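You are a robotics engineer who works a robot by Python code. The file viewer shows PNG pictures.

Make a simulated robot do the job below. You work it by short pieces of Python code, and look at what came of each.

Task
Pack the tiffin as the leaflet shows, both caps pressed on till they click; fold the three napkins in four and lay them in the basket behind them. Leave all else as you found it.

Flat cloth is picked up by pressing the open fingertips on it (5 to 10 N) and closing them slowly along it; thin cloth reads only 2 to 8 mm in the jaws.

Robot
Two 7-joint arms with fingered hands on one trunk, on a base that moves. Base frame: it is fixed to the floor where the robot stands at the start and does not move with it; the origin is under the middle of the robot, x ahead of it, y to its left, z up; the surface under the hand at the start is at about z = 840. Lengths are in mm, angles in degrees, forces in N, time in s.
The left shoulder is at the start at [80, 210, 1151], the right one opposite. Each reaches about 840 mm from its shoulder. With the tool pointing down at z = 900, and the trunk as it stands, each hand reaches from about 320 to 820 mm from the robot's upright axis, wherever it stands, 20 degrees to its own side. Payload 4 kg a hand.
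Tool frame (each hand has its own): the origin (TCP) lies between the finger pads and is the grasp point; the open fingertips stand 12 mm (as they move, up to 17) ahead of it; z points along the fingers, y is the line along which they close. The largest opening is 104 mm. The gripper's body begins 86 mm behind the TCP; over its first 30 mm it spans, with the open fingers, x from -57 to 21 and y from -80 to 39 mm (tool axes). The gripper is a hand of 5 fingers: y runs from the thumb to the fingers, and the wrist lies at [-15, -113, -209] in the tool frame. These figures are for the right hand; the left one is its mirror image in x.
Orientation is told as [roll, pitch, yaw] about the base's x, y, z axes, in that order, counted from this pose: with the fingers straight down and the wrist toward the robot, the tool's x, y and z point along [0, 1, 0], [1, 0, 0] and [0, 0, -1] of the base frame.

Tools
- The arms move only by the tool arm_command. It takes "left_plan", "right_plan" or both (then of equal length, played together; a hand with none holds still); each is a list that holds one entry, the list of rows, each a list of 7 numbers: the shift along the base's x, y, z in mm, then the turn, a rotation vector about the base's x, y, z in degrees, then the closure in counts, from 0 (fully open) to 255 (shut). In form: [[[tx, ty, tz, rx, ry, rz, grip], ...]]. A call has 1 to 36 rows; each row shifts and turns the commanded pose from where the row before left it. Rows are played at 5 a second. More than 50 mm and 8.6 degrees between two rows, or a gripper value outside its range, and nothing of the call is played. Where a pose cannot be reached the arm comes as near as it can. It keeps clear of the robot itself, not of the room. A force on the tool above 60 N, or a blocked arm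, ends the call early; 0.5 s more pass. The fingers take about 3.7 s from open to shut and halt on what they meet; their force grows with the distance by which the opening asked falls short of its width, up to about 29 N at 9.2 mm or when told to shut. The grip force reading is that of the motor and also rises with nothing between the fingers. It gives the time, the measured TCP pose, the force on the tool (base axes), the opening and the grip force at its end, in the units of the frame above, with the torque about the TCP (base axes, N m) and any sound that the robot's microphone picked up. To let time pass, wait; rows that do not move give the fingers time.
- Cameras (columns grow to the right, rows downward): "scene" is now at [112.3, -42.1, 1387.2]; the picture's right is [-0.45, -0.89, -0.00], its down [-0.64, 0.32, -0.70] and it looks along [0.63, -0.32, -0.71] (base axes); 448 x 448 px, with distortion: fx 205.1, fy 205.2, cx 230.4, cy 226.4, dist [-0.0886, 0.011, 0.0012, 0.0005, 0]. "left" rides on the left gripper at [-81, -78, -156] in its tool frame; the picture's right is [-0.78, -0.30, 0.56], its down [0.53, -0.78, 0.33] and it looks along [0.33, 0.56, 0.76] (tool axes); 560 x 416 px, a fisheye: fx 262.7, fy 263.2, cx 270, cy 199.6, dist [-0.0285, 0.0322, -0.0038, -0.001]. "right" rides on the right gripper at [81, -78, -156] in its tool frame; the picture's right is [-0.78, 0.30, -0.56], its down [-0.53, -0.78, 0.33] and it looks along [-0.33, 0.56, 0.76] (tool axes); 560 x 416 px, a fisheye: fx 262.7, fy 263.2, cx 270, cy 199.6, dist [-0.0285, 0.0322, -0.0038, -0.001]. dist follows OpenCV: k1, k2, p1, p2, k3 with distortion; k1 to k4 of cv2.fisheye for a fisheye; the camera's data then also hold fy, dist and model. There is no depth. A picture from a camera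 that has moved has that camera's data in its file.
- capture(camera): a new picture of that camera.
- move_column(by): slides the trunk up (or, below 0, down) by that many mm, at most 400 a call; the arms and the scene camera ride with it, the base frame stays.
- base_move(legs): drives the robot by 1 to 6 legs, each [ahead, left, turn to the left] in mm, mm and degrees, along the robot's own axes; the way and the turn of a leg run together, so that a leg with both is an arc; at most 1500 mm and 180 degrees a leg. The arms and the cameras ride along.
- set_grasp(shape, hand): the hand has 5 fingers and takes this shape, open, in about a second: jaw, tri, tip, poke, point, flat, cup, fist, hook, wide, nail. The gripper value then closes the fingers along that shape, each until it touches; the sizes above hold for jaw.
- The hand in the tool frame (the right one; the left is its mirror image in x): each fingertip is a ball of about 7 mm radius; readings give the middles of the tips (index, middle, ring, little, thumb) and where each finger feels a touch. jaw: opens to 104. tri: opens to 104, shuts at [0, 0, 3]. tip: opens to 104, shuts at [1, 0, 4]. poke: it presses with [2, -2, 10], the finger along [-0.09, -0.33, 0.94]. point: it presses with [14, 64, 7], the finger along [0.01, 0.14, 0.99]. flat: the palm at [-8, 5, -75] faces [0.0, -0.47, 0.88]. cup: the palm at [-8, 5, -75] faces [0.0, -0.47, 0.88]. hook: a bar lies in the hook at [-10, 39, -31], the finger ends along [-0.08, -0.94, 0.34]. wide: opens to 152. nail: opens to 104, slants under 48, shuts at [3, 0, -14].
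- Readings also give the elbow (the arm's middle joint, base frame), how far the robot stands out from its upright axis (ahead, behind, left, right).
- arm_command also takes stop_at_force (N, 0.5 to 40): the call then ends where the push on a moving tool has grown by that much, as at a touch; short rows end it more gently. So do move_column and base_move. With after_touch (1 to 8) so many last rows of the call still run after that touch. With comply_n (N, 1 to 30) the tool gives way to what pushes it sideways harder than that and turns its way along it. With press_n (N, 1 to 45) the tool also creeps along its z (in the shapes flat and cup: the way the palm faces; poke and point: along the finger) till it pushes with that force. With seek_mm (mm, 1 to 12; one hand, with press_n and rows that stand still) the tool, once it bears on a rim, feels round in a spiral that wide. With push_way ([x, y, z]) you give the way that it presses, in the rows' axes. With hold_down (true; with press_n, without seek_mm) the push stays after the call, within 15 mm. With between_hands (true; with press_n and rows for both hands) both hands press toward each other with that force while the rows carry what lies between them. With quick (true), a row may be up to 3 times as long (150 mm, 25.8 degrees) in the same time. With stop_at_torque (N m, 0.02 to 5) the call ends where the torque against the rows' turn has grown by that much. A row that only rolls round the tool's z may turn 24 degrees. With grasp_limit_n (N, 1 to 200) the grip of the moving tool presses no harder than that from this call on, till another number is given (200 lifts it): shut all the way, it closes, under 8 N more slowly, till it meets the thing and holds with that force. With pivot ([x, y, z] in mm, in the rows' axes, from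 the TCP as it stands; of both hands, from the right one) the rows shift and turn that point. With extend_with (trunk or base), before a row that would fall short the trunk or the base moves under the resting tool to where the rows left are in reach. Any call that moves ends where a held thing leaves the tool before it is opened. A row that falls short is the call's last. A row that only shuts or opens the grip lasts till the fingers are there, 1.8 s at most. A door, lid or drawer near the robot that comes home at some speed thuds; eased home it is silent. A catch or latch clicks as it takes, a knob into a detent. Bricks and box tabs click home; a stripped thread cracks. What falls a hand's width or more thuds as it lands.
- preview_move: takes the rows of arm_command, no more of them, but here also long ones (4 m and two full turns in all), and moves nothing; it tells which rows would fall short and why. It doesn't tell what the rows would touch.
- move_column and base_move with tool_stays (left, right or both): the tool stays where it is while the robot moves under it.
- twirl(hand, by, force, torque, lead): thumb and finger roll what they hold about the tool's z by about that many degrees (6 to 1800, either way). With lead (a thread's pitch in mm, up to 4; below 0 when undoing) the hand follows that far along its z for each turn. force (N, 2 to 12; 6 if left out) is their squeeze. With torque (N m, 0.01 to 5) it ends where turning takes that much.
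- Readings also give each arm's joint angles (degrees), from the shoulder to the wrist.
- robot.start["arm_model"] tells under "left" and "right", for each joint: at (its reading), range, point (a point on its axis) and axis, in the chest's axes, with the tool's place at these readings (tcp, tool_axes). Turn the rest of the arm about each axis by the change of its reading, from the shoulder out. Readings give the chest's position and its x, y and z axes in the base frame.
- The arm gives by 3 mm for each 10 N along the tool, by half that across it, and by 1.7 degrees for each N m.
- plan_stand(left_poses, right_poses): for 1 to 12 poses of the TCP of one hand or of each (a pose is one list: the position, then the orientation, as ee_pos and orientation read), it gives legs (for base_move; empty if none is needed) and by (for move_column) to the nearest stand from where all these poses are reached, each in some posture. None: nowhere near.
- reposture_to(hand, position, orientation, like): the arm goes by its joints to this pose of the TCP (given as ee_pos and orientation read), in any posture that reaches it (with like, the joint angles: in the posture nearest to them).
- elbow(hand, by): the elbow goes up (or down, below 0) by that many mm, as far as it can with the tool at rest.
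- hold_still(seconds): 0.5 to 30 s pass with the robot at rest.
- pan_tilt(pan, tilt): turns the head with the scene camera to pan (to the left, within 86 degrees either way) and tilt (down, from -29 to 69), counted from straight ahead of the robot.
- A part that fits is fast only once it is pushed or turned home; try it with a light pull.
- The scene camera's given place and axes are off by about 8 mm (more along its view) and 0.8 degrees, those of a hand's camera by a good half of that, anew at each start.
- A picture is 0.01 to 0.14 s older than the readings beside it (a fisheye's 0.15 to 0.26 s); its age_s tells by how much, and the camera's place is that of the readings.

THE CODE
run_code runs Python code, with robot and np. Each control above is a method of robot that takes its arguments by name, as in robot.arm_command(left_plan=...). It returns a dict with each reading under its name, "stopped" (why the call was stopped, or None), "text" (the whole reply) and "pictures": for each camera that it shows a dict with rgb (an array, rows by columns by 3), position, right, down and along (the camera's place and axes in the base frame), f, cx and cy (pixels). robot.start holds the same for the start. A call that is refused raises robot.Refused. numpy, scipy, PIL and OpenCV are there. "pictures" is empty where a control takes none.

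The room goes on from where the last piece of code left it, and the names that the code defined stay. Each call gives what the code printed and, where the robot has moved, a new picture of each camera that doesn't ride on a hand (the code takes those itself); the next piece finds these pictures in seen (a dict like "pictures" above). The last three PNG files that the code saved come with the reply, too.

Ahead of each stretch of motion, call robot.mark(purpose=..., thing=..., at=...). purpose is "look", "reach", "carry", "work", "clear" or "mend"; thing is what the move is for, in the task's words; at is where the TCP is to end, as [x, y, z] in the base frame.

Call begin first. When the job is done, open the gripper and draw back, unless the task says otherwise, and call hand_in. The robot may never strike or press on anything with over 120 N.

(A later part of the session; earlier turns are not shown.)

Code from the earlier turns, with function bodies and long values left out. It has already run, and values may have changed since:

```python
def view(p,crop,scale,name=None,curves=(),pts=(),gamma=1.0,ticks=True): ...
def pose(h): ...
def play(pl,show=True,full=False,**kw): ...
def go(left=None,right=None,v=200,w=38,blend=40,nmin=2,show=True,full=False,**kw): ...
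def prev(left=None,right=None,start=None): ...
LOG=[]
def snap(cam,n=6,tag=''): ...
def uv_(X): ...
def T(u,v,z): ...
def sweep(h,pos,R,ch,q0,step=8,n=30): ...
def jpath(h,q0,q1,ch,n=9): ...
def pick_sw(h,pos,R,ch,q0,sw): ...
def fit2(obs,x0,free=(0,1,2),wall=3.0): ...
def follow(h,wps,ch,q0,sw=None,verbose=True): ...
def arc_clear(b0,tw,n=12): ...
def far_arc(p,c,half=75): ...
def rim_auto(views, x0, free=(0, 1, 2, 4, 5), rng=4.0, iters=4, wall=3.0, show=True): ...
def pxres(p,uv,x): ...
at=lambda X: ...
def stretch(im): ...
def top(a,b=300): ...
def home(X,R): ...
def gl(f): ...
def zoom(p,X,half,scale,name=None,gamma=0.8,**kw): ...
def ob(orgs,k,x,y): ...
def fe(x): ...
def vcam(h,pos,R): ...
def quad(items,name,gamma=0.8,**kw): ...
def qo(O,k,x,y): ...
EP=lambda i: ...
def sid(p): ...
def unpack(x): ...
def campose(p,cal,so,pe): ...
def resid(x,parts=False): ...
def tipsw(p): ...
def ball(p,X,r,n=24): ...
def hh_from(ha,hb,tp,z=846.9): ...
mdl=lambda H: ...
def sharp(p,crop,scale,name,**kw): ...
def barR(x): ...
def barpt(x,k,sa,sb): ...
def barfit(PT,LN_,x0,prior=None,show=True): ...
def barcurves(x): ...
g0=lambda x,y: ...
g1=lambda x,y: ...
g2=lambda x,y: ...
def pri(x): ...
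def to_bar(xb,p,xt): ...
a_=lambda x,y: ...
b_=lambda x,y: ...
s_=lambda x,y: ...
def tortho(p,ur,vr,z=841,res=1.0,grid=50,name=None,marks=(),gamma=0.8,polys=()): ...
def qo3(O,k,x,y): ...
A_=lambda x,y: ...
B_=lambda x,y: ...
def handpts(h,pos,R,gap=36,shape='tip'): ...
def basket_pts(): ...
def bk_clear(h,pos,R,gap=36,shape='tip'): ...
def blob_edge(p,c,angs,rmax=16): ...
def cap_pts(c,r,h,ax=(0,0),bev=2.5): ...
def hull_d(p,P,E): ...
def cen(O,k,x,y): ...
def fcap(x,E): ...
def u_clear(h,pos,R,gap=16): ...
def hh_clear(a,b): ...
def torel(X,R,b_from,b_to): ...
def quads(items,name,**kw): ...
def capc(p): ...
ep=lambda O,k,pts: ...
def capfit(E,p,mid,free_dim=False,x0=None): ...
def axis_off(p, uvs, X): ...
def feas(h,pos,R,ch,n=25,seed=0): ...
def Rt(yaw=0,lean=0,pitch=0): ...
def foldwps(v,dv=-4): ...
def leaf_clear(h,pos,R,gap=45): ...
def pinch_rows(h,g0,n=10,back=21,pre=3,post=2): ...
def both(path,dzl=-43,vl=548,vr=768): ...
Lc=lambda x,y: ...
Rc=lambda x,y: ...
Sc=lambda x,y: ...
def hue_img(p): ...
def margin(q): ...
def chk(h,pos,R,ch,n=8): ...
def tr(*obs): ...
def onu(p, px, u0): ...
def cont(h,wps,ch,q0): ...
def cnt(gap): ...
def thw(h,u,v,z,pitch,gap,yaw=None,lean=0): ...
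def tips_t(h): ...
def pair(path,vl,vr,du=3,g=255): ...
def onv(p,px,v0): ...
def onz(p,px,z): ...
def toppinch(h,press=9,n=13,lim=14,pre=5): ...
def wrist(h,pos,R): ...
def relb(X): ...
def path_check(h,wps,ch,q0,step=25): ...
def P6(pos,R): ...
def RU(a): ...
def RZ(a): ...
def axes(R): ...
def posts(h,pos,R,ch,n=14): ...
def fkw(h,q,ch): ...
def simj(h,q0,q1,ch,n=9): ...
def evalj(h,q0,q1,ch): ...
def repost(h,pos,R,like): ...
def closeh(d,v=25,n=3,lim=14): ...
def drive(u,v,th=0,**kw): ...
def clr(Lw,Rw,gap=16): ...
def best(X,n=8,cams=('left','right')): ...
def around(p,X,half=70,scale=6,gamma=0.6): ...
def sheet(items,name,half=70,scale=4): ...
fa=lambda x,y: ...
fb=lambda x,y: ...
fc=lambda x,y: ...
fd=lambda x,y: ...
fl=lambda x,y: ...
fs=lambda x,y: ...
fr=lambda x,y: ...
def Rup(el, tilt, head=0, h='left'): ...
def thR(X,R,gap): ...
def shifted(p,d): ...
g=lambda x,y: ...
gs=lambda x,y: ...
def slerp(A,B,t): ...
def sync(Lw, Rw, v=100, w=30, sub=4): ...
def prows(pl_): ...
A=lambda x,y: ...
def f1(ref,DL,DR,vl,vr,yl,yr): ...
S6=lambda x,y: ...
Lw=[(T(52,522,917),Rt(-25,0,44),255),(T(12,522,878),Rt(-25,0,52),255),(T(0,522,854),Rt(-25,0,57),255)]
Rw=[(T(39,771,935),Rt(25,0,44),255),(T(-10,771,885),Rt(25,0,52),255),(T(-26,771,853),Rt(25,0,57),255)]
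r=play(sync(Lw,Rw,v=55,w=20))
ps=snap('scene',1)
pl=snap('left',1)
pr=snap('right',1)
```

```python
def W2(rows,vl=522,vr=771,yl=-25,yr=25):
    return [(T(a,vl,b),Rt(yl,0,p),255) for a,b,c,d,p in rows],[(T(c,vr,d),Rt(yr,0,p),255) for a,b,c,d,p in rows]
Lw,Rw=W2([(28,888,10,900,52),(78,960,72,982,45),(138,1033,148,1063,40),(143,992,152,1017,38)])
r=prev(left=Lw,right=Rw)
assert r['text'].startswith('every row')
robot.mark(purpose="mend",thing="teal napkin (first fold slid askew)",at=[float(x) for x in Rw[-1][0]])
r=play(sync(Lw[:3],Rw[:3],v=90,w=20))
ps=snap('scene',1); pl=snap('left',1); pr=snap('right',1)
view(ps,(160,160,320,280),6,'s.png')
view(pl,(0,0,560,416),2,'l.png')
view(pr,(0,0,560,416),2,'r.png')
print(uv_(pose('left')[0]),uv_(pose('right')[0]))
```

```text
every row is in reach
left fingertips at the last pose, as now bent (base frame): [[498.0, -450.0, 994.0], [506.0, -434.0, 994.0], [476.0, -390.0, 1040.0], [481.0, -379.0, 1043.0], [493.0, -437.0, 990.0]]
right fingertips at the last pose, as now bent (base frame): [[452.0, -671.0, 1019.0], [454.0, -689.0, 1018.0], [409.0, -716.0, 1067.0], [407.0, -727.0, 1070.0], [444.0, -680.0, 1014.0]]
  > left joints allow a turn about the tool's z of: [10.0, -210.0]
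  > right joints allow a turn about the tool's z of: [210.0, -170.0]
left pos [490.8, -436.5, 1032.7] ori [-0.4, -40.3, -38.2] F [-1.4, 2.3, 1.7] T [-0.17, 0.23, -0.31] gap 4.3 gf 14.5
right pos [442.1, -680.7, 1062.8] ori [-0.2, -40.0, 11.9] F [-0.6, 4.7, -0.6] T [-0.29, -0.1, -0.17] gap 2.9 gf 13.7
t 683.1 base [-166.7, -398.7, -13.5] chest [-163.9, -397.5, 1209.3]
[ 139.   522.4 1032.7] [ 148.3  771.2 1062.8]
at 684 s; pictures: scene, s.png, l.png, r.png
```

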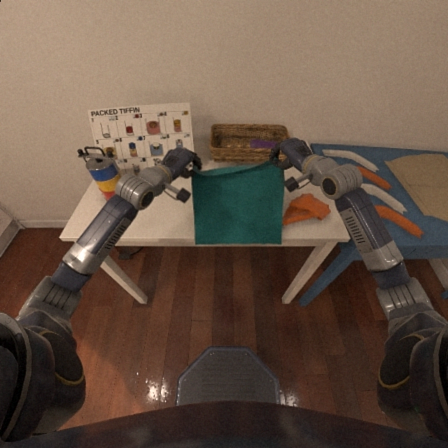

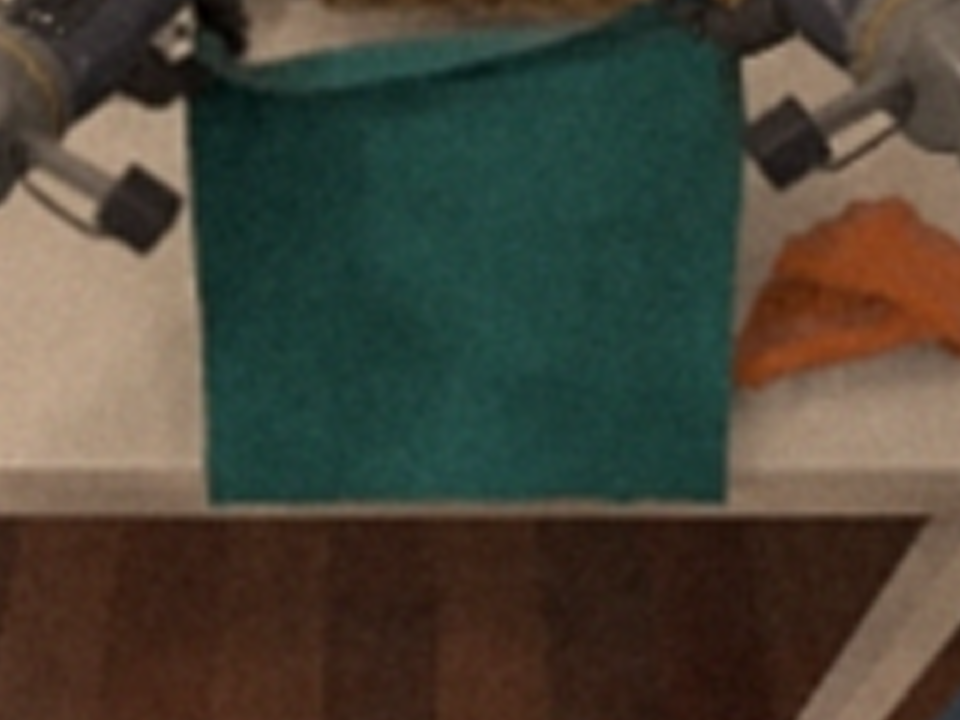

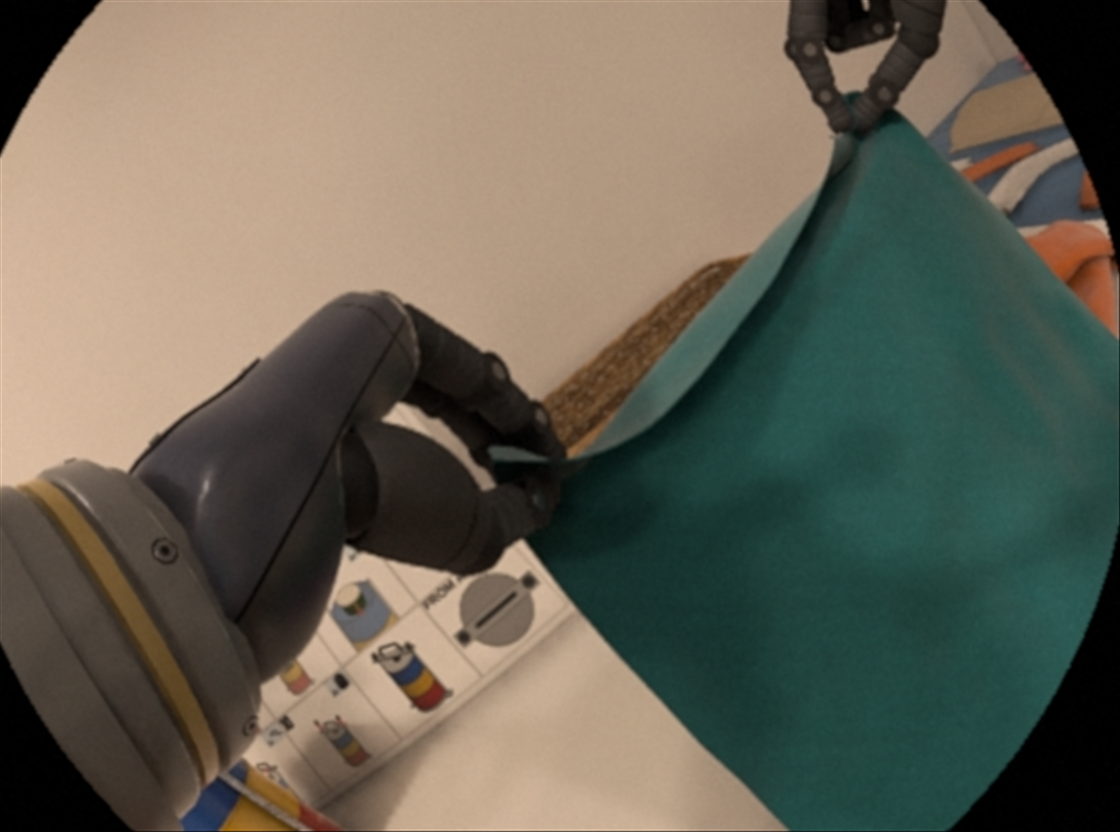

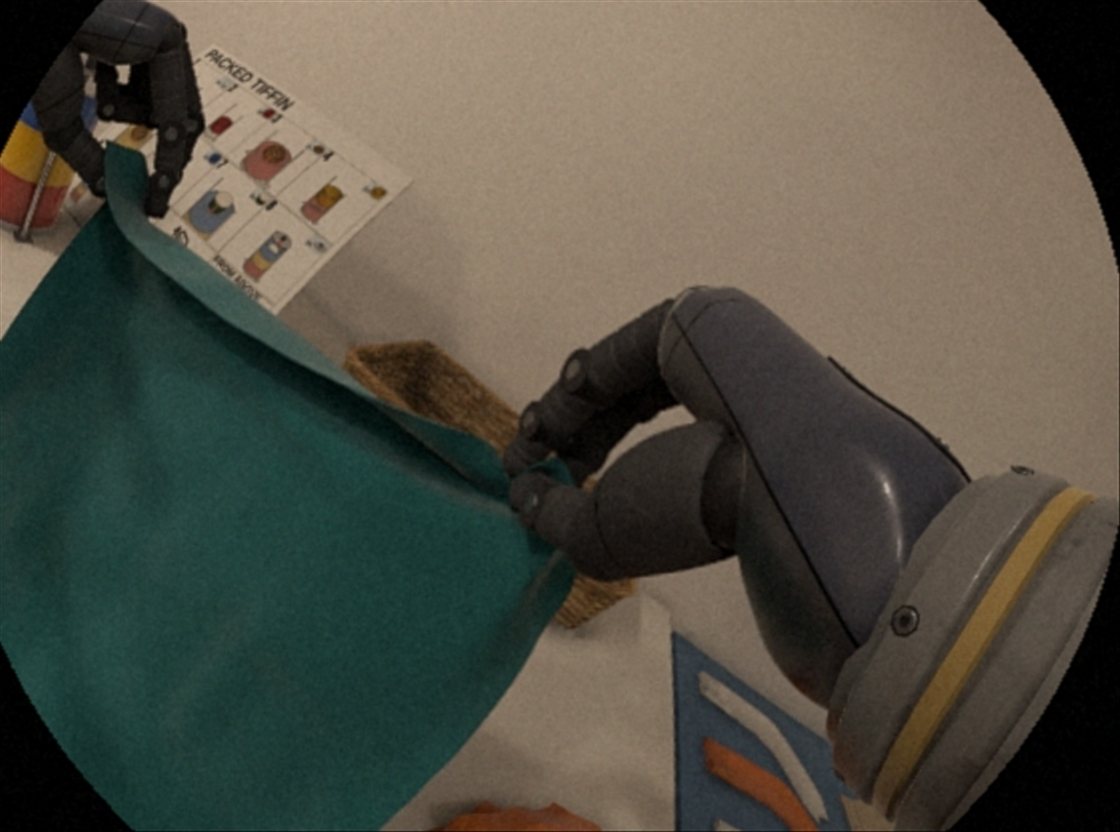

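```python
Lw,Rw=W2([(143,992,150,1017,38),(134,962,135,986,38),(70,917,68,932,44)],vl=523,vr=772)
robot.mark(purpose="work",thing="teal napkin (first fold)",at=[float(x) for x in Rw[-1][0]])
r=play(sync(Lw,Rw,v=70,w=20))
ps=snap('scene',1); pl=snap('left',1); pr=snap('right',1)
view(ps,(160,160,320,280),6,'s.png')
view(pl,(0,0,560,416),2,'l.png')
view(pr,(0,0,560,416),2,'r.png')
print(uv_(pose('left')[0]),uv_(pose('right')[0]))
```

```text
> left joints allow a turn about the tool's z of: [140.0, -290.0]
  > right joints allow a turn about the tool's z of: [180.0, -10.0]
left pos [422.7, -420.8, 917.7] ori [-0.1, -44.0, -38.2] F [0.2, 3.6, 2.6] T [0.26, 0.3, -0.38] gap 4.3 gf 13.9
right pos [363.6, -662.5, 931.7] ori [0.0, -43.8, 11.6] F [2.5, 2.6, 0.1] T [-0.16, 0.1, 0.23] gap 2.9 gf 13.9
t 686.9 base [-166.7, -398.7, -13.5] chest [-164.9, -397.2, 1209.2]
[ 69.2 522.9 917.7] [ 67.7 771.7 931.7]
at 687 s; pictures: scene, s.png, l.png, r.png
```

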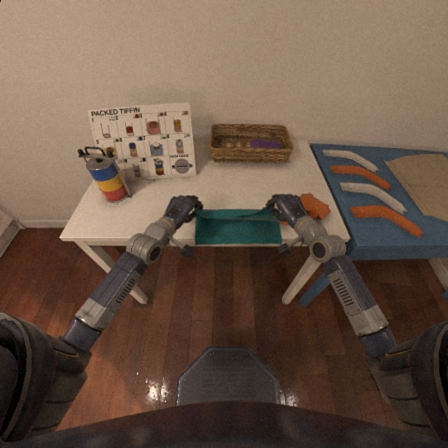

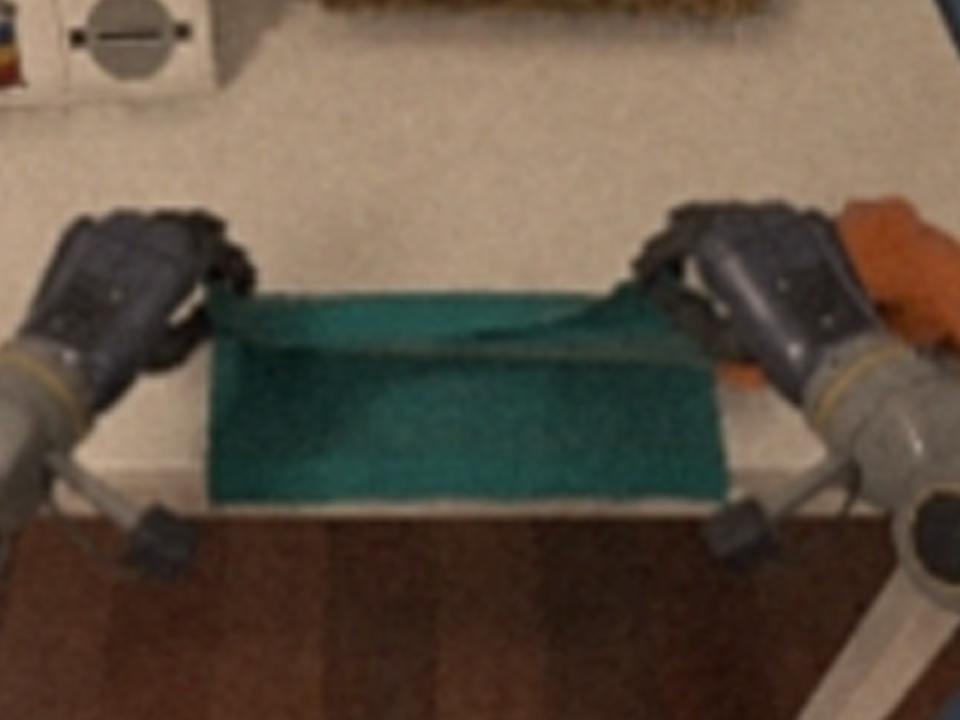

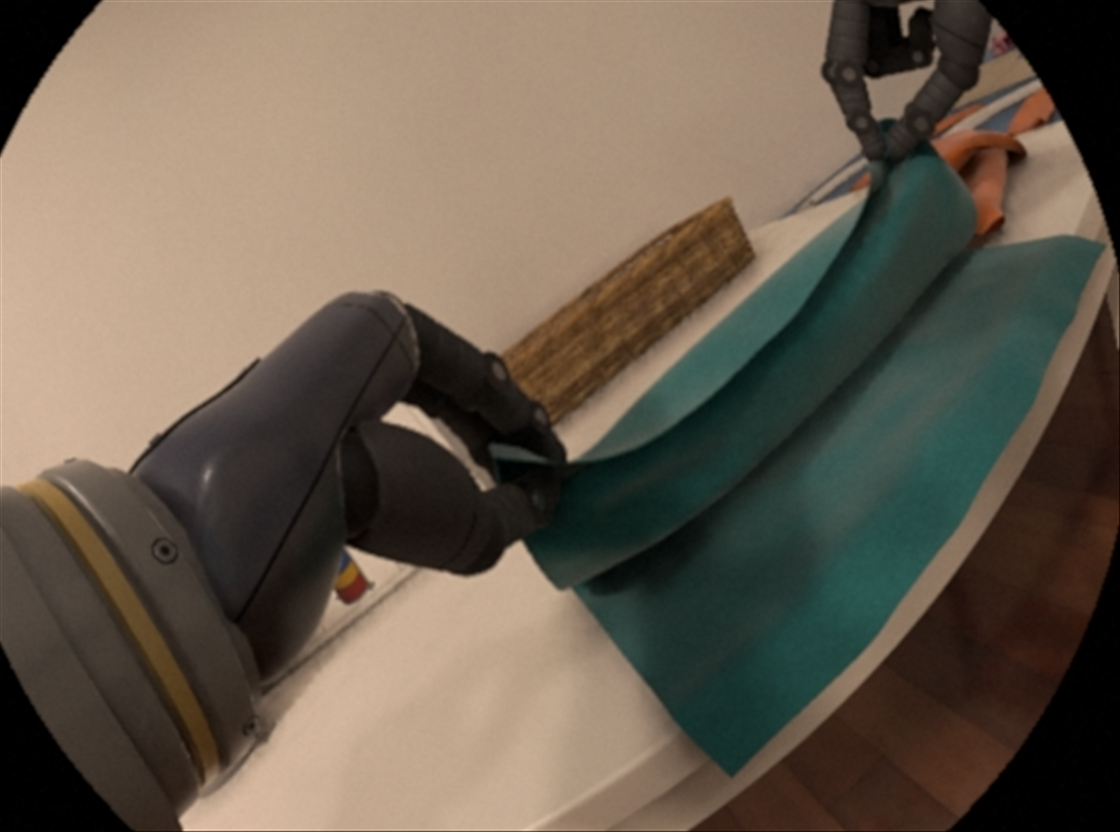

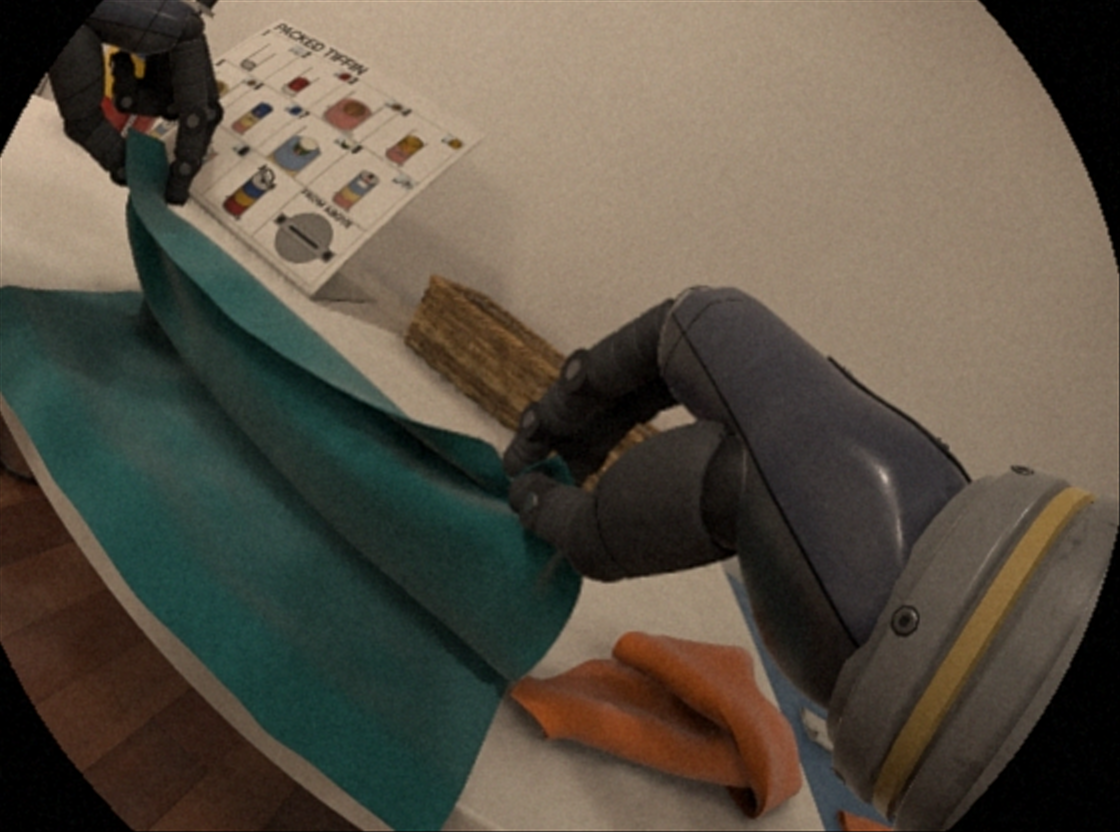

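```python
print('L hem',tr((pl,A(733,777)),(ps,S6(212,502))))
print('R hem',tr((pl,A(1106,246)),(ps,S6(727,499))))
print('L hem on u',[np.round(onu(pl,A(733,777),u)) for u in(-5,-10,-15,-20)])
print('R hem on u',[np.round(onu(pl,A(1106,246),u)) for u in(-5,-10,-15,-20)])
print('left side',[np.round(onz(pl,A(*p),842)) for p in [(575,592),(620,655),(672,718)]])
print('left side r',[np.round(onz(pr,A(*p),842)) for p in [(143,293),(90,291),(25,286)]])
print('right side',[np.round(onz(pr,A(*p),843)) for p in [(503,695),(482,750),(458,800)]])
print('right side l',[np.round(onz(pl,A(*p),843)) for p in [(975,246),(1020,241),(1062,235)]])
print('R upper edge',[np.round(onv(pr,A(*p),815)) for p in [(512,680),(545,655),(572,615),(582,580)]])
print('R upper edge l',[np.round(onv(pl,A(*p),815)) for p in [(970,242),(978,215),(960,178),(932,145),(890,120)]])
print('L upper edge',[np.round(onv(pl,A(*p),505)) for p in [(565,588),(545,572),(525,543)]])
print('L upper edge r',[np.round(onv(pr,A(*p),505)) for p in [(150,312),(135,270),(126,215),(128,185)]])
```

```text
L hem (array([  9.7, 508.9, 793.6]), [array([-3.2, -1.1]), array([0.4, 0.6])])
R hem (array([-11.6, 816.5, 836.9]), [array([-2.2, -0.9]), array([0. , 0.8])])
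L hem on u [array([ -5., 512., 811.]), array([-10., 513., 818.]), array([-15., 514., 825.]), array([-20., 514., 832.])]
R hem on u [array([ -5., 841., 824.]), array([-10., 827., 830.]), array([-15., 814., 837.]), array([-20., 800., 844.])]
left side [array([123., 503., 842.]), array([ 56., 506., 842.]), array([  8., 510., 842.])]
left side r [array([114., 500., 842.]), array([ 68., 503., 842.]), array([ 22., 503., 842.])]
right side [array([ 77., 821., 843.]), array([ 39., 822., 843.]), array([ 10., 820., 843.])]
right side l [array([ 81., 826., 843.]), array([ 44., 822., 843.]), array([ 14., 822., 843.])]
R upper edge [array([ 64., 815., 863.]), array([ 57., 815., 887.]), array([ 72., 815., 900.]), array([104., 815., 902.])]
R upper edge l [array([ 77., 815., 851.]), array([ 62., 815., 867.]), array([ 62., 815., 892.]), array([ 70., 815., 916.]), array([ 89., 815., 939.])]
L upper edge [array([ 83., 505., 868.]), array([ 68., 505., 887.]), array([ 82., 505., 897.])]
L upper edge r [array([123., 505., 831.]), array([ 95., 505., 860.]), array([ 70., 505., 894.]), array([ 61., 505., 911.])]
at 687 s; pictures: none, as the robot has not moved
```

```python
Lw,Rw=W2([(36,881,26,889,52),(11,855,-9,855,58)],vl=527,vr=777)
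robot.mark(purpose="work",thing="teal napkin (first fold)",at=[float(x) for x in Rw[-1][0]])
r=play(sync(Lw,Rw,v=50,w=20))
ps=snap('scene',1); pl=snap('left',1); pr=snap('right',1)
view(ps,(160,160,320,280),6,'s.png')
view(pl,(0,0,560,416),2,'l.png')
view(pr,(0,0,560,416),2,'r.png')
print(uv_(pose('left')[0]),uv_(pose('right')[0]))
```

```text
> left joints allow a turn about the tool's z of: [150.0, -160.0]
  > right joints allow a turn about the tool's z of: [160.0, -150.0]
left pos [365.2, -411.5, 854.6] ori [0.4, -57.9, -38.6] F [-1.0, 3.3, 3.0] T [0.37, 0.49, -0.26] gap 4.3 gf 14.3
right pos [287.6, -650.6, 855.2] ori [0.0, -58.2, 11.5] F [0.8, 2.0, 1.6] T [-0.09, 0.17, 0.17] gap 2.9 gf 14.3
t 690.1 base [-166.7, -398.8, -13.5] chest [-165.5, -397.3, 1209.2]
[ 11.1 527.2 854.6] [ -9.  777.8 855.2]
at 690 s; pictures: scene, s.png, l.png, r.png
```

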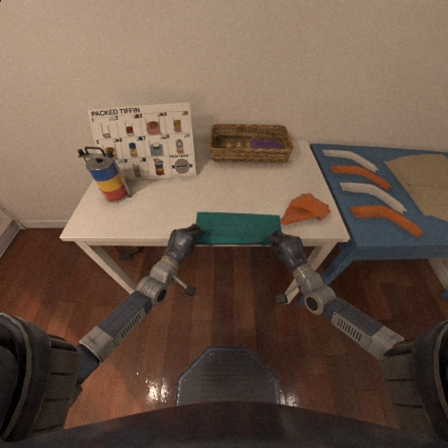

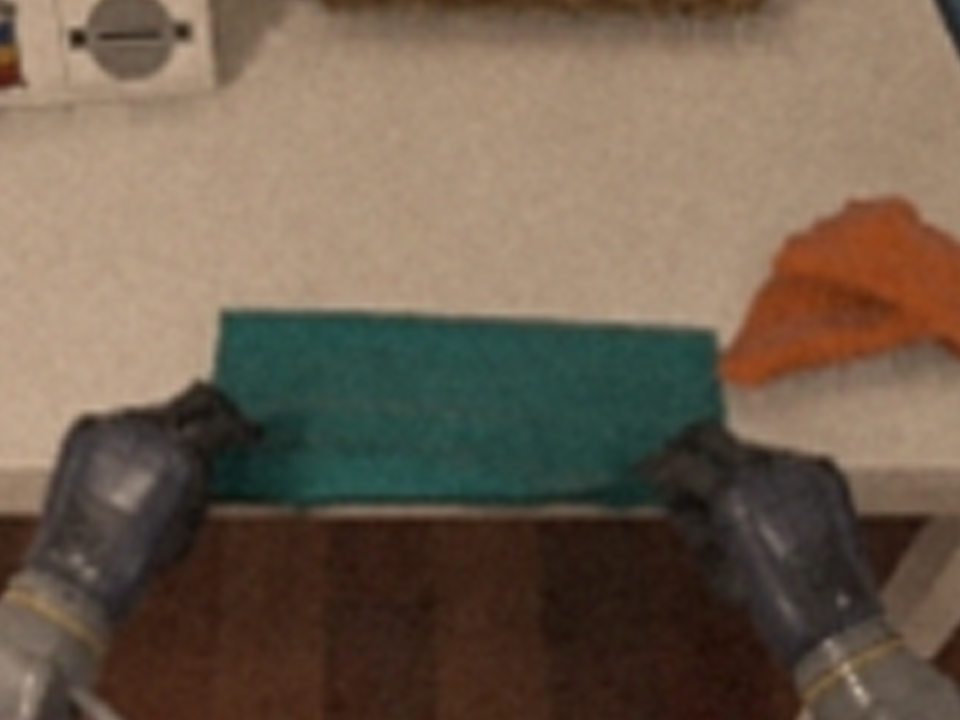

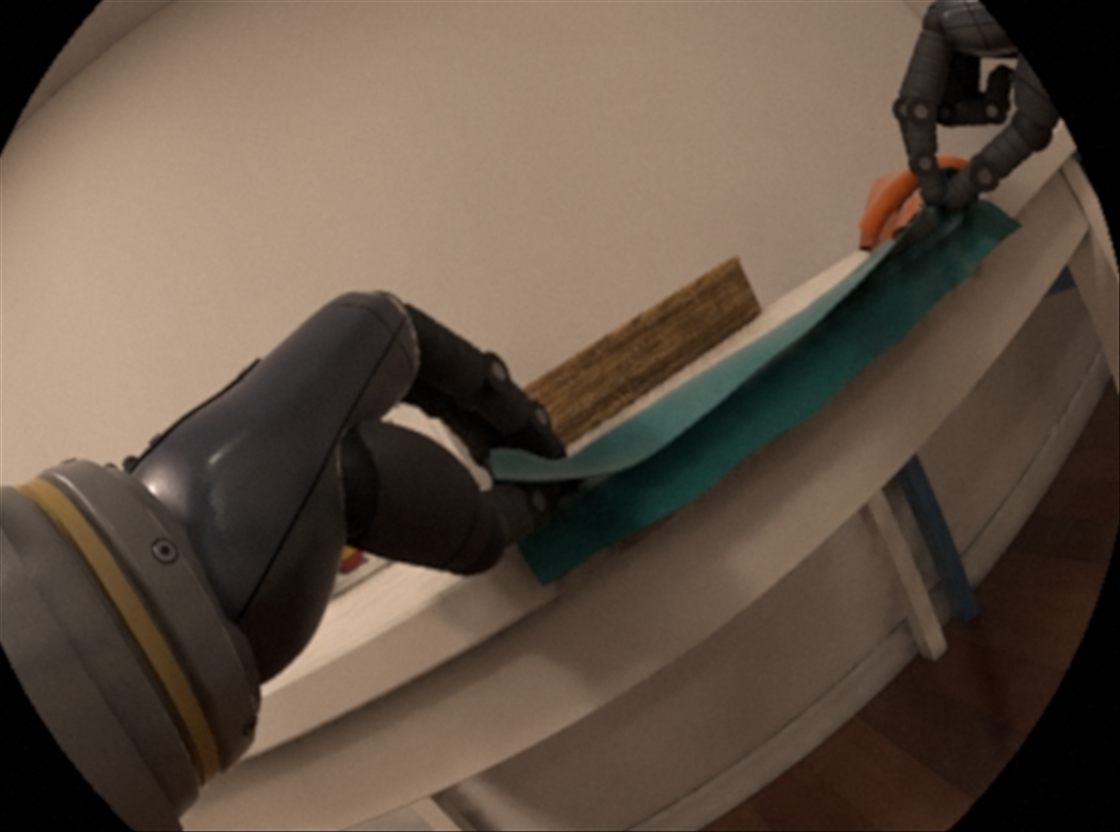

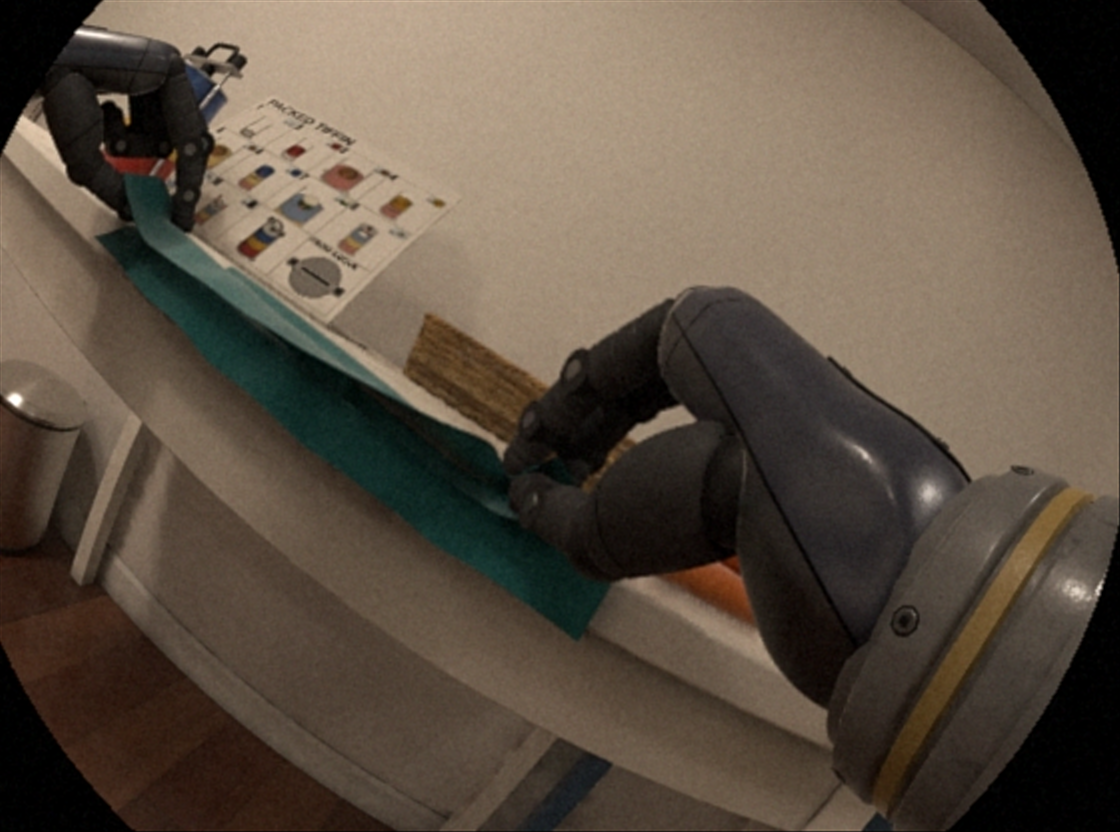

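```python
print('L hem',tr((pl,A(543,586)),(pr,A(96,237))))
print('R hem',tr((pl,A(1021,225)),(pr,A(580,641))))
print('L tip',tr((pl,A(491,449)),(pr,A(124,175))))
print('fold',[np.round(onz(ps,S6(*p),850)) for p in [(221,310),(350,313),(480,318),(600,324),(716,330)]])
print('upper hem',[np.round(onz(ps,S6(*p),848)) for p in [(300,497),(400,495),(480,497),(560,495),(620,484)]])
print(tips_t('left')[[0,1,4]],tips_t('right')[[0,1,4]])
view(pl,(430,60,540,170),8,'l.png',gamma=0.7)
view(pr,(200,190,330,340),6,'r.png',gamma=0.5)
```

```text
L hem (array([-15.6, 512. , 827.9]), [array([-1.3, -2. ]), array([-0.9,  1.1])])
R hem (array([-12.4, 822.6, 816.7]), [array([-0.9, -1. ]), array([-1.1,  1.6])])
L tip (array([-29.1, 523.1, 869.3]), [array([3.2, 4.5]), array([ 1.6, -2.7])])
fold [array([122., 508., 850.]), array([120., 591., 850.]), array([118., 674., 850.]), array([114., 750., 850.]), array([111., 825., 850.])]
upper hem [array([-18., 568., 848.]), array([-16., 625., 848.]), array([-16., 671., 848.]), array([-14., 717., 848.]), array([ -6., 752., 848.])]
[[ 15.5 537.8 860.2]
 [ 18.8 520.4 859.2]
 [  8.6 526.8 852.7]] [[ -7.6 766.3 859.4]
 [ -0.2 784.  857. ]
 [-10.  776.6 852.1]]
at 690 s; pictures: l.png, r.png
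```

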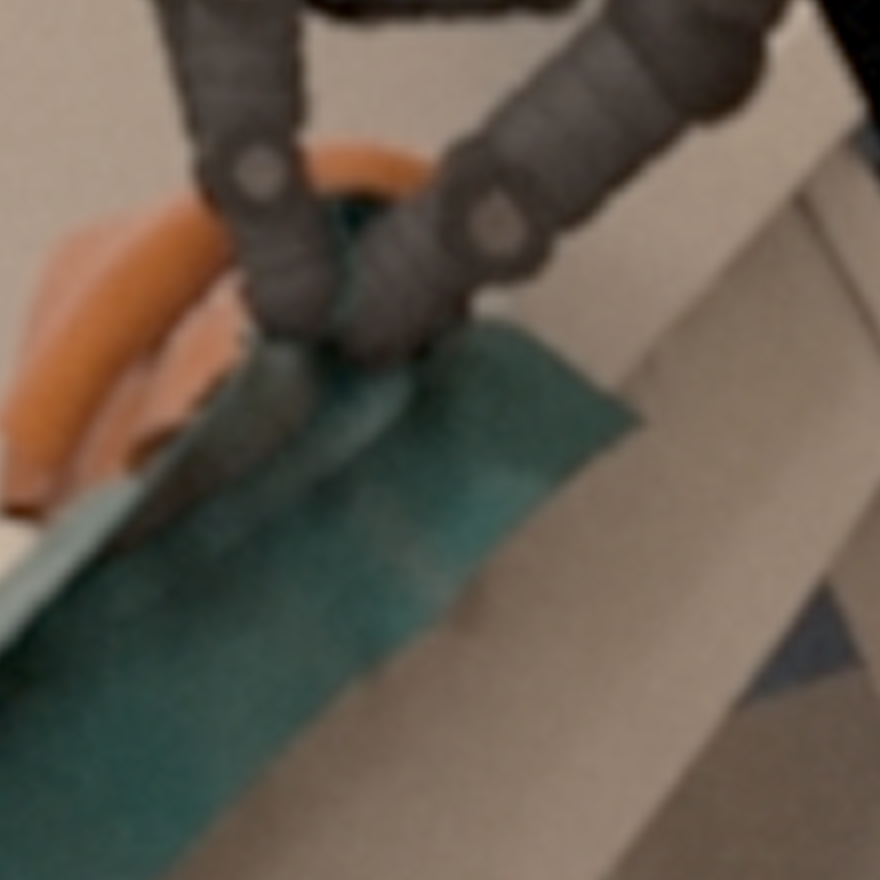

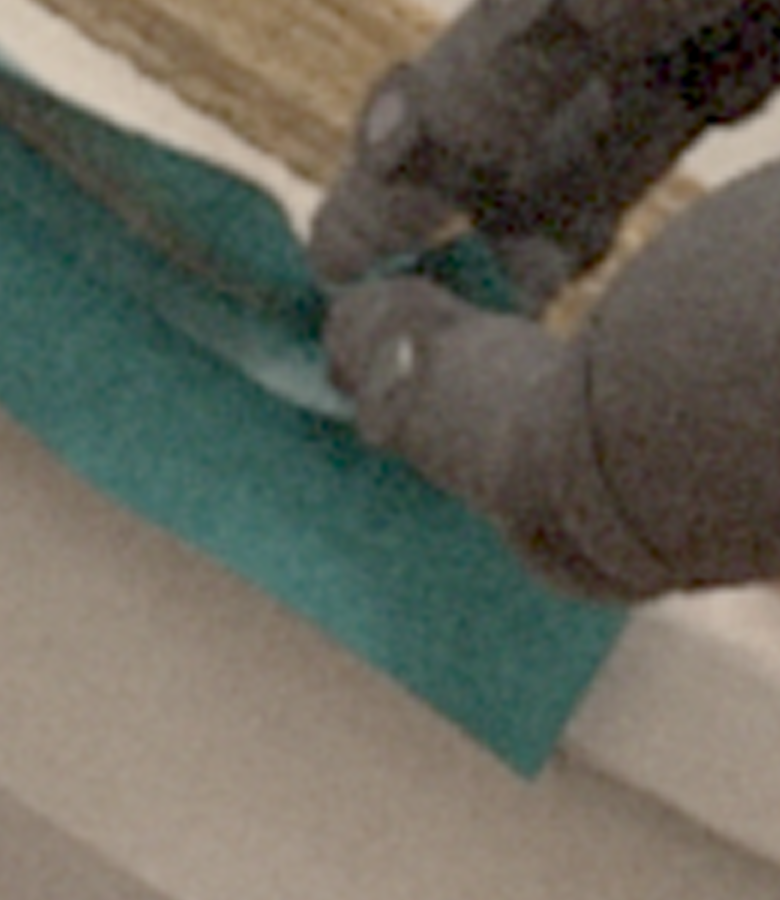

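```python
Lw=[thw('left',5,526,851,58,16,yaw=-25),thw('left',-13,521,846,58,32,yaw=-25),thw('left',-45,512,838,58,42,yaw=-25),thw('left',-75,512,832,58,50,yaw=-25)]
Rw=[thw('right',-14,778,849,58,16,yaw=25),thw('right',-28,783,844,58,32,yaw=25),thw('right',-55,790,838,58,42,yaw=25),thw('right',-80,795,840,58,50,yaw=25)]
for w in Lw+Rw: print(np.round(uv_(w[0])),w[2])
r=prev(left=Lw,right=Rw)
assert r['text'].startswith('every row')
robot.mark(purpose="clear",thing="teal napkin (folded once)",at=[float(x) for x in Rw[-1][0]])
r=go(left=Lw,right=Rw,v=45,blend=8)
ps=snap('scene',1); pl=snap('left',1); pr=snap('right',1)
view(ps,(160,160,320,280),6,'s.png')
view(pl,(0,0,560,416),2,'l.png')
view(pr,(0,0,560,416),2,'r.png')
print(uv_(pose('left')[0]),uv_(pose('right')[0]))
```

```text
[ 10. 529. 866.] 217.5
[ -4. 525. 868.] 177.85714285714286
[-33. 517. 864.] 150.45454545454547
[-61. 518. 862.] 130.0
[ -9. 775. 864.] 217.5
[-19. 779. 866.] 177.85714285714286
[-43. 785. 864.] 150.45454545454547
[-66. 789. 870.] 130.0
every row is in reach
left fingertips at the last pose, as now bent (base frame): [[299.0, -397.0, 867.0], [307.0, -382.0, 866.0], [267.0, -330.0, 892.0], [272.0, -318.0, 894.0], [296.0, -385.0, 859.0]]
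right fingertips at the last pose, as now bent (base frame): [[234.0, -637.0, 874.0], [237.0, -655.0, 872.0], [178.0, -685.0, 901.0], [176.0, -696.0, 903.0], [229.0, -646.0, 867.0]]
  > left joints allow a turn about the tool's z of: [140.0, 0.0]
  > right joints allow a turn about the tool's z of: [10.0, -120.0]
left pos [297.4, -385.3, 861.3] ori [0.4, -57.9, -38.6] F [-0.2, 4.4, 2.5] T [0.3, 0.37, -0.45] gap 49.8 gf 0.1
right pos [229.5, -647.9, 869.1] ori [0.5, -57.8, 11.1] F [1.7, 3.3, 0.5] T [-0.16, 0.09, 0.07] gap 49.8 gf 0.1
t 693.5 base [-166.7, -398.7, -13.5] chest [-166.0, -397.1, 1209.0]
[-61.  517.4 861.3] [-66.2 788.6 869.1]
at 694 s; pictures: scene, s.png, l.png, r.png
```

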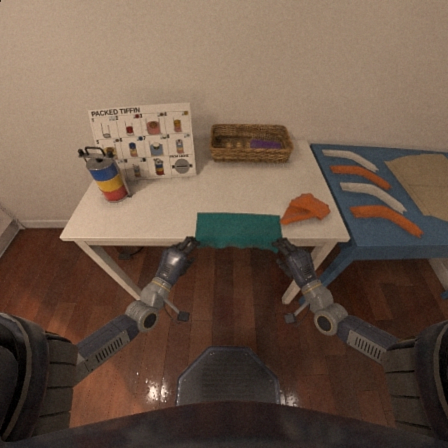

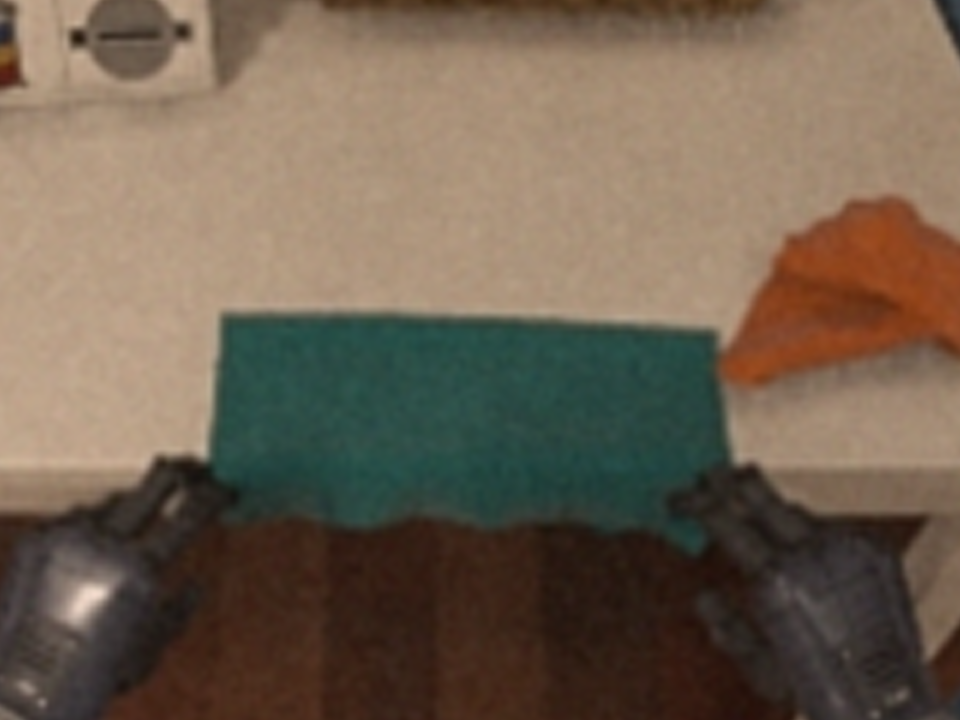

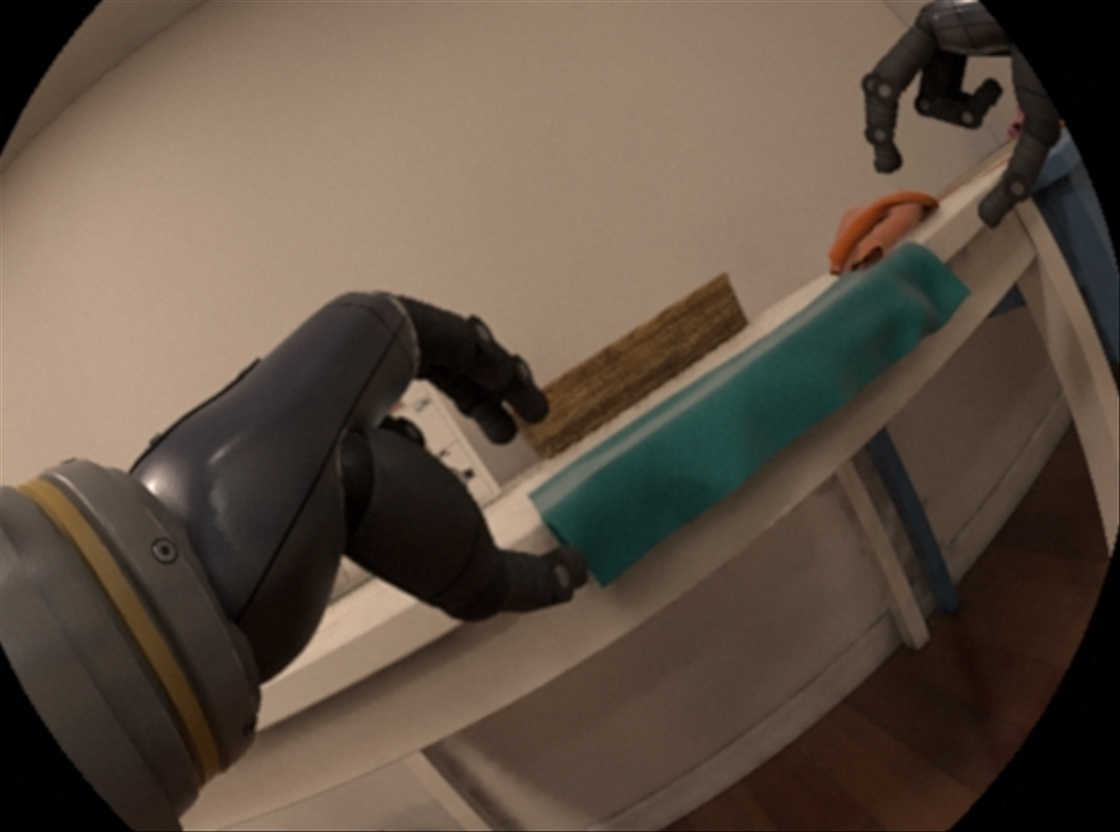

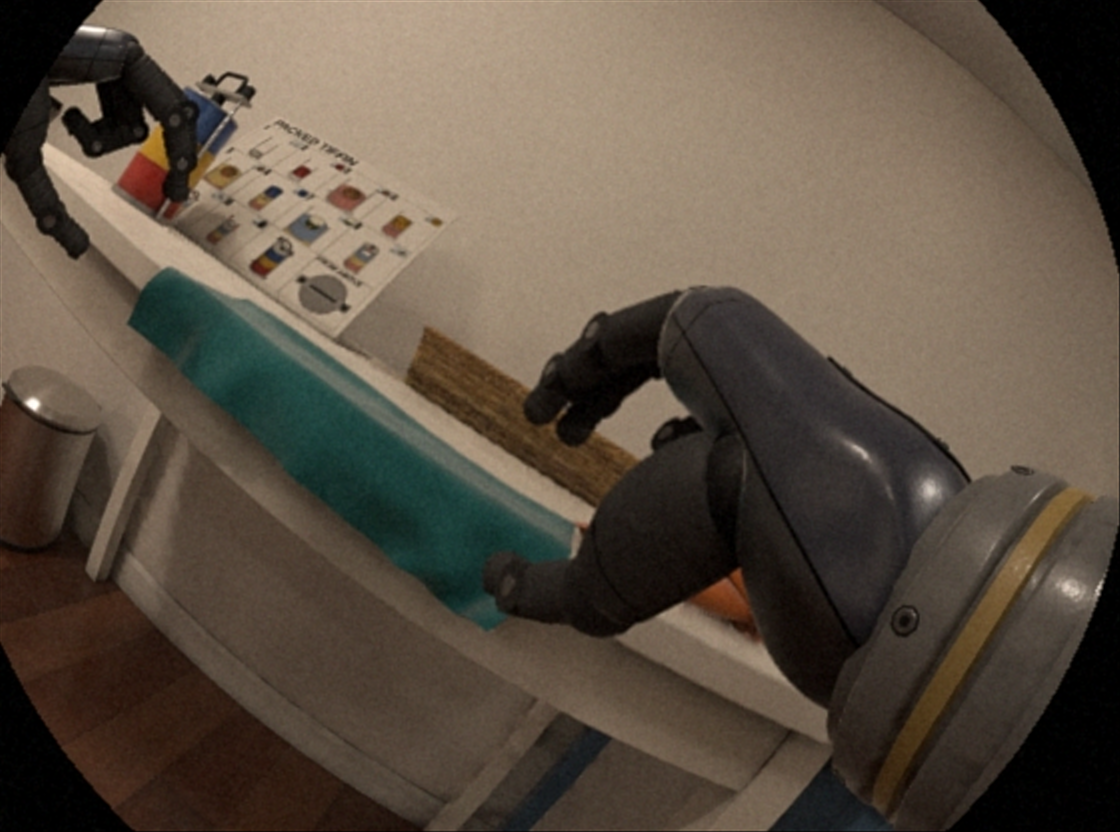

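```python
print('L hem',tr((pl,A(604,589)),(pr,A(127,323))))
print('R hem',tr((pl,A(970,293)),(pr,A(487,632)),(ps,S6(697,556))))
print('fold',[np.round(onz(ps,S6(*p),850)) for p in [(221,314),(350,314),(470,318),(600,324),(718,331)]])
print('sides',[np.round(onz(ps,S6(*p),846)) for p in [(212,460),(731,455)]])
print('hem l',[np.round(onu(pl,A(*p),-10)) for p in [(690,521),(745,483),(800,440),(850,398)]])
print('hem r',[np.round(onu(pr,A(*p),-10)) for p in [(235,420),(290,472),(340,515),(385,555)]])
print('hem s',[np.round(onz(ps,S6(*p),806)) for p in [(350,527),(420,516),(480,527),(560,521)]])
print(robot.hold_still.__doc__ if False else '', LOG[-1] if isinstance(LOG,list) and False else '')
import types
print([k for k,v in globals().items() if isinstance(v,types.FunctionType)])
```

```text
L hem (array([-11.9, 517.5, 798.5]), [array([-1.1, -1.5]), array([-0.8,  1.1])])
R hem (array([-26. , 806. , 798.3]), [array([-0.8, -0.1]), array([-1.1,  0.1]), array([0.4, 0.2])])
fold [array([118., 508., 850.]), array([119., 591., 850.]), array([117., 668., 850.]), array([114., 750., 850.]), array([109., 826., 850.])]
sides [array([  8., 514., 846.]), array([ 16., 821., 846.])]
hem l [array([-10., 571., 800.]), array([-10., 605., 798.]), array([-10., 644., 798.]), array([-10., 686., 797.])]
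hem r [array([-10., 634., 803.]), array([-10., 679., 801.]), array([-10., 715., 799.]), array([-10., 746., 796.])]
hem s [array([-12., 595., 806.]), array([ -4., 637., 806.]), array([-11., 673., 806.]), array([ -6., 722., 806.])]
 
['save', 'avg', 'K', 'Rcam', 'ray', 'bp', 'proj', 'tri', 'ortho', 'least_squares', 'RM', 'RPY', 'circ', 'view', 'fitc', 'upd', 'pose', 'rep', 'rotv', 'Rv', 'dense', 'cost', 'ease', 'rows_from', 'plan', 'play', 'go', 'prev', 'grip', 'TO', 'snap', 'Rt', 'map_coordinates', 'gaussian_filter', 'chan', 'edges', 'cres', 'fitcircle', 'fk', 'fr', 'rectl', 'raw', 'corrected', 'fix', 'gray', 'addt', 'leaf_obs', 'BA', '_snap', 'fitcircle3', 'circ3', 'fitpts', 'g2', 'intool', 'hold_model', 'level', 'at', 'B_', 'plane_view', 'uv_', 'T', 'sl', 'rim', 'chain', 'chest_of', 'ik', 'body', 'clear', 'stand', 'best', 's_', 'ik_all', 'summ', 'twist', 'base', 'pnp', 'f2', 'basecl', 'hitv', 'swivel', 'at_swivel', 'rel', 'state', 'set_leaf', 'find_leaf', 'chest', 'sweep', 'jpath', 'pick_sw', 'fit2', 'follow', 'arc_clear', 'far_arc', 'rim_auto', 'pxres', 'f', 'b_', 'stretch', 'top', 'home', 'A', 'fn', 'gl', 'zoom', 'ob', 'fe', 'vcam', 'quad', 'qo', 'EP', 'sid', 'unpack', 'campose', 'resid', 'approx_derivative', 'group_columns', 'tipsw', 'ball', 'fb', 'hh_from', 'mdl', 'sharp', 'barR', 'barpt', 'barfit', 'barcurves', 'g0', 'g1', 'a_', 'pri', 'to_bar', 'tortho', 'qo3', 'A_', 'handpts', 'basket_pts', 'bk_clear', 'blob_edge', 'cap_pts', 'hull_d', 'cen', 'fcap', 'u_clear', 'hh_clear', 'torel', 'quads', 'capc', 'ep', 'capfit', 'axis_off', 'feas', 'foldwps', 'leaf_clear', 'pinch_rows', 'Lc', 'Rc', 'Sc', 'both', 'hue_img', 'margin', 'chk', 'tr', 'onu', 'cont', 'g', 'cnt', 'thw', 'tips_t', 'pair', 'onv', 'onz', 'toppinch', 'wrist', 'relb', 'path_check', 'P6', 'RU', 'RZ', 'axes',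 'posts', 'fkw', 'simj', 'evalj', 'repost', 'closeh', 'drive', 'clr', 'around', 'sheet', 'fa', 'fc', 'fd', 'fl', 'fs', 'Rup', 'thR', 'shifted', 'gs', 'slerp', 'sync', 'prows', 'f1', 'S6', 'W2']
at 694 s; pictures: none, as the robot has not moved
```

```python
print(type(LOG),len(LOG))
x=LOG[-1]
print(type(x), x if not isinstance(x,dict) else {k:(type(v) if k in('pictures','text') else v) for k,v in x.items()})
```

```text
<class 'list'> 360
<class 'dict'> {'position': array([  45.6, -604.5,  887.9]), 'right': array([-0.2, -0.8,  0.5]), 'down': array([-0. , -0.5, -0.8]), 'along': array([ 1. , -0.1,  0.1]), 'f': 262.7, 'cx': 270.0, 'cy': 199.6, 'fy': 263.2, 'dist': array([-0.,  0., -0., -0.]), 'model': 'fisheye', 'age_s': 0.203, 'rgb': array([[[0, 0, 0],
        [0, 0, 0],
        [0, 0, 0],
        ...,
        [0, 0, 0],
        [2, 1, 1],
        [2, 1, 2]],

       [[1, 0, 0],
        [1, 1, 1],
        [2, 0, 2],
        ...,
        [1, 1, 0],
        [2, 1, 1],
        [0, 0, 1]],

       [[2, 0, 0],
        [0, 2, 1],
        [0, 1, 0],
        ...,
        [3, 4, 0],
        [0, 0, 0],
        [0, 0, 0]],

       ...,

       [[5, 4, 7],
        [2, 1, 1],
        [1, 0, 0],
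        ...,
        [0, 0, 0],
        [1, 0, 0],
        [2, 2, 1]],

       [[5, 5, 6],
        [2, 2, 1],
        [3, 2, 2],
        ...,
        [0, 0, 0],
        [1, 0, 1],
        [0, 2, 0]],

       [[0, 0, 0],
        [0, 3, 2],
        [1, 3, 4],
        ...,
        [0, 0, 0],
        [3, 1, 3],
        [2, 1, 2]]], shape=(416, 560, 3), dtype=uint8), 'tag': '', 'cam': 'right', 'base': [-166.7, -398.7, -13.5], 'tcp': array([ 229.5, -647.9,  869.1]), 'R': array([[-0.2,  0.5,  0.8],
       [ 1. ,  0.1,  0.2],
       [ 0. ,  0.8, -0.5]]), 'tips': array([[  9. ,  32.3,   3.7],
       [ -8.5,  32. ,   4.4],
       [-25.5,  -6.7, -55.5],
       [-36.9,  -7.6, -60.9],
       [ -0.3, -33.2,   2.6]]), 'raw': {'position': array([  42.7, -603.3,  886.9]), 'right': array([-0.2, -0.8,  0.5]), 'down': array([-0. , -0.5, -0.8]), 'along': array([ 1. , -0.1,  0.1])}}
at 694 s; pictures: none, as the robot has not moved
```

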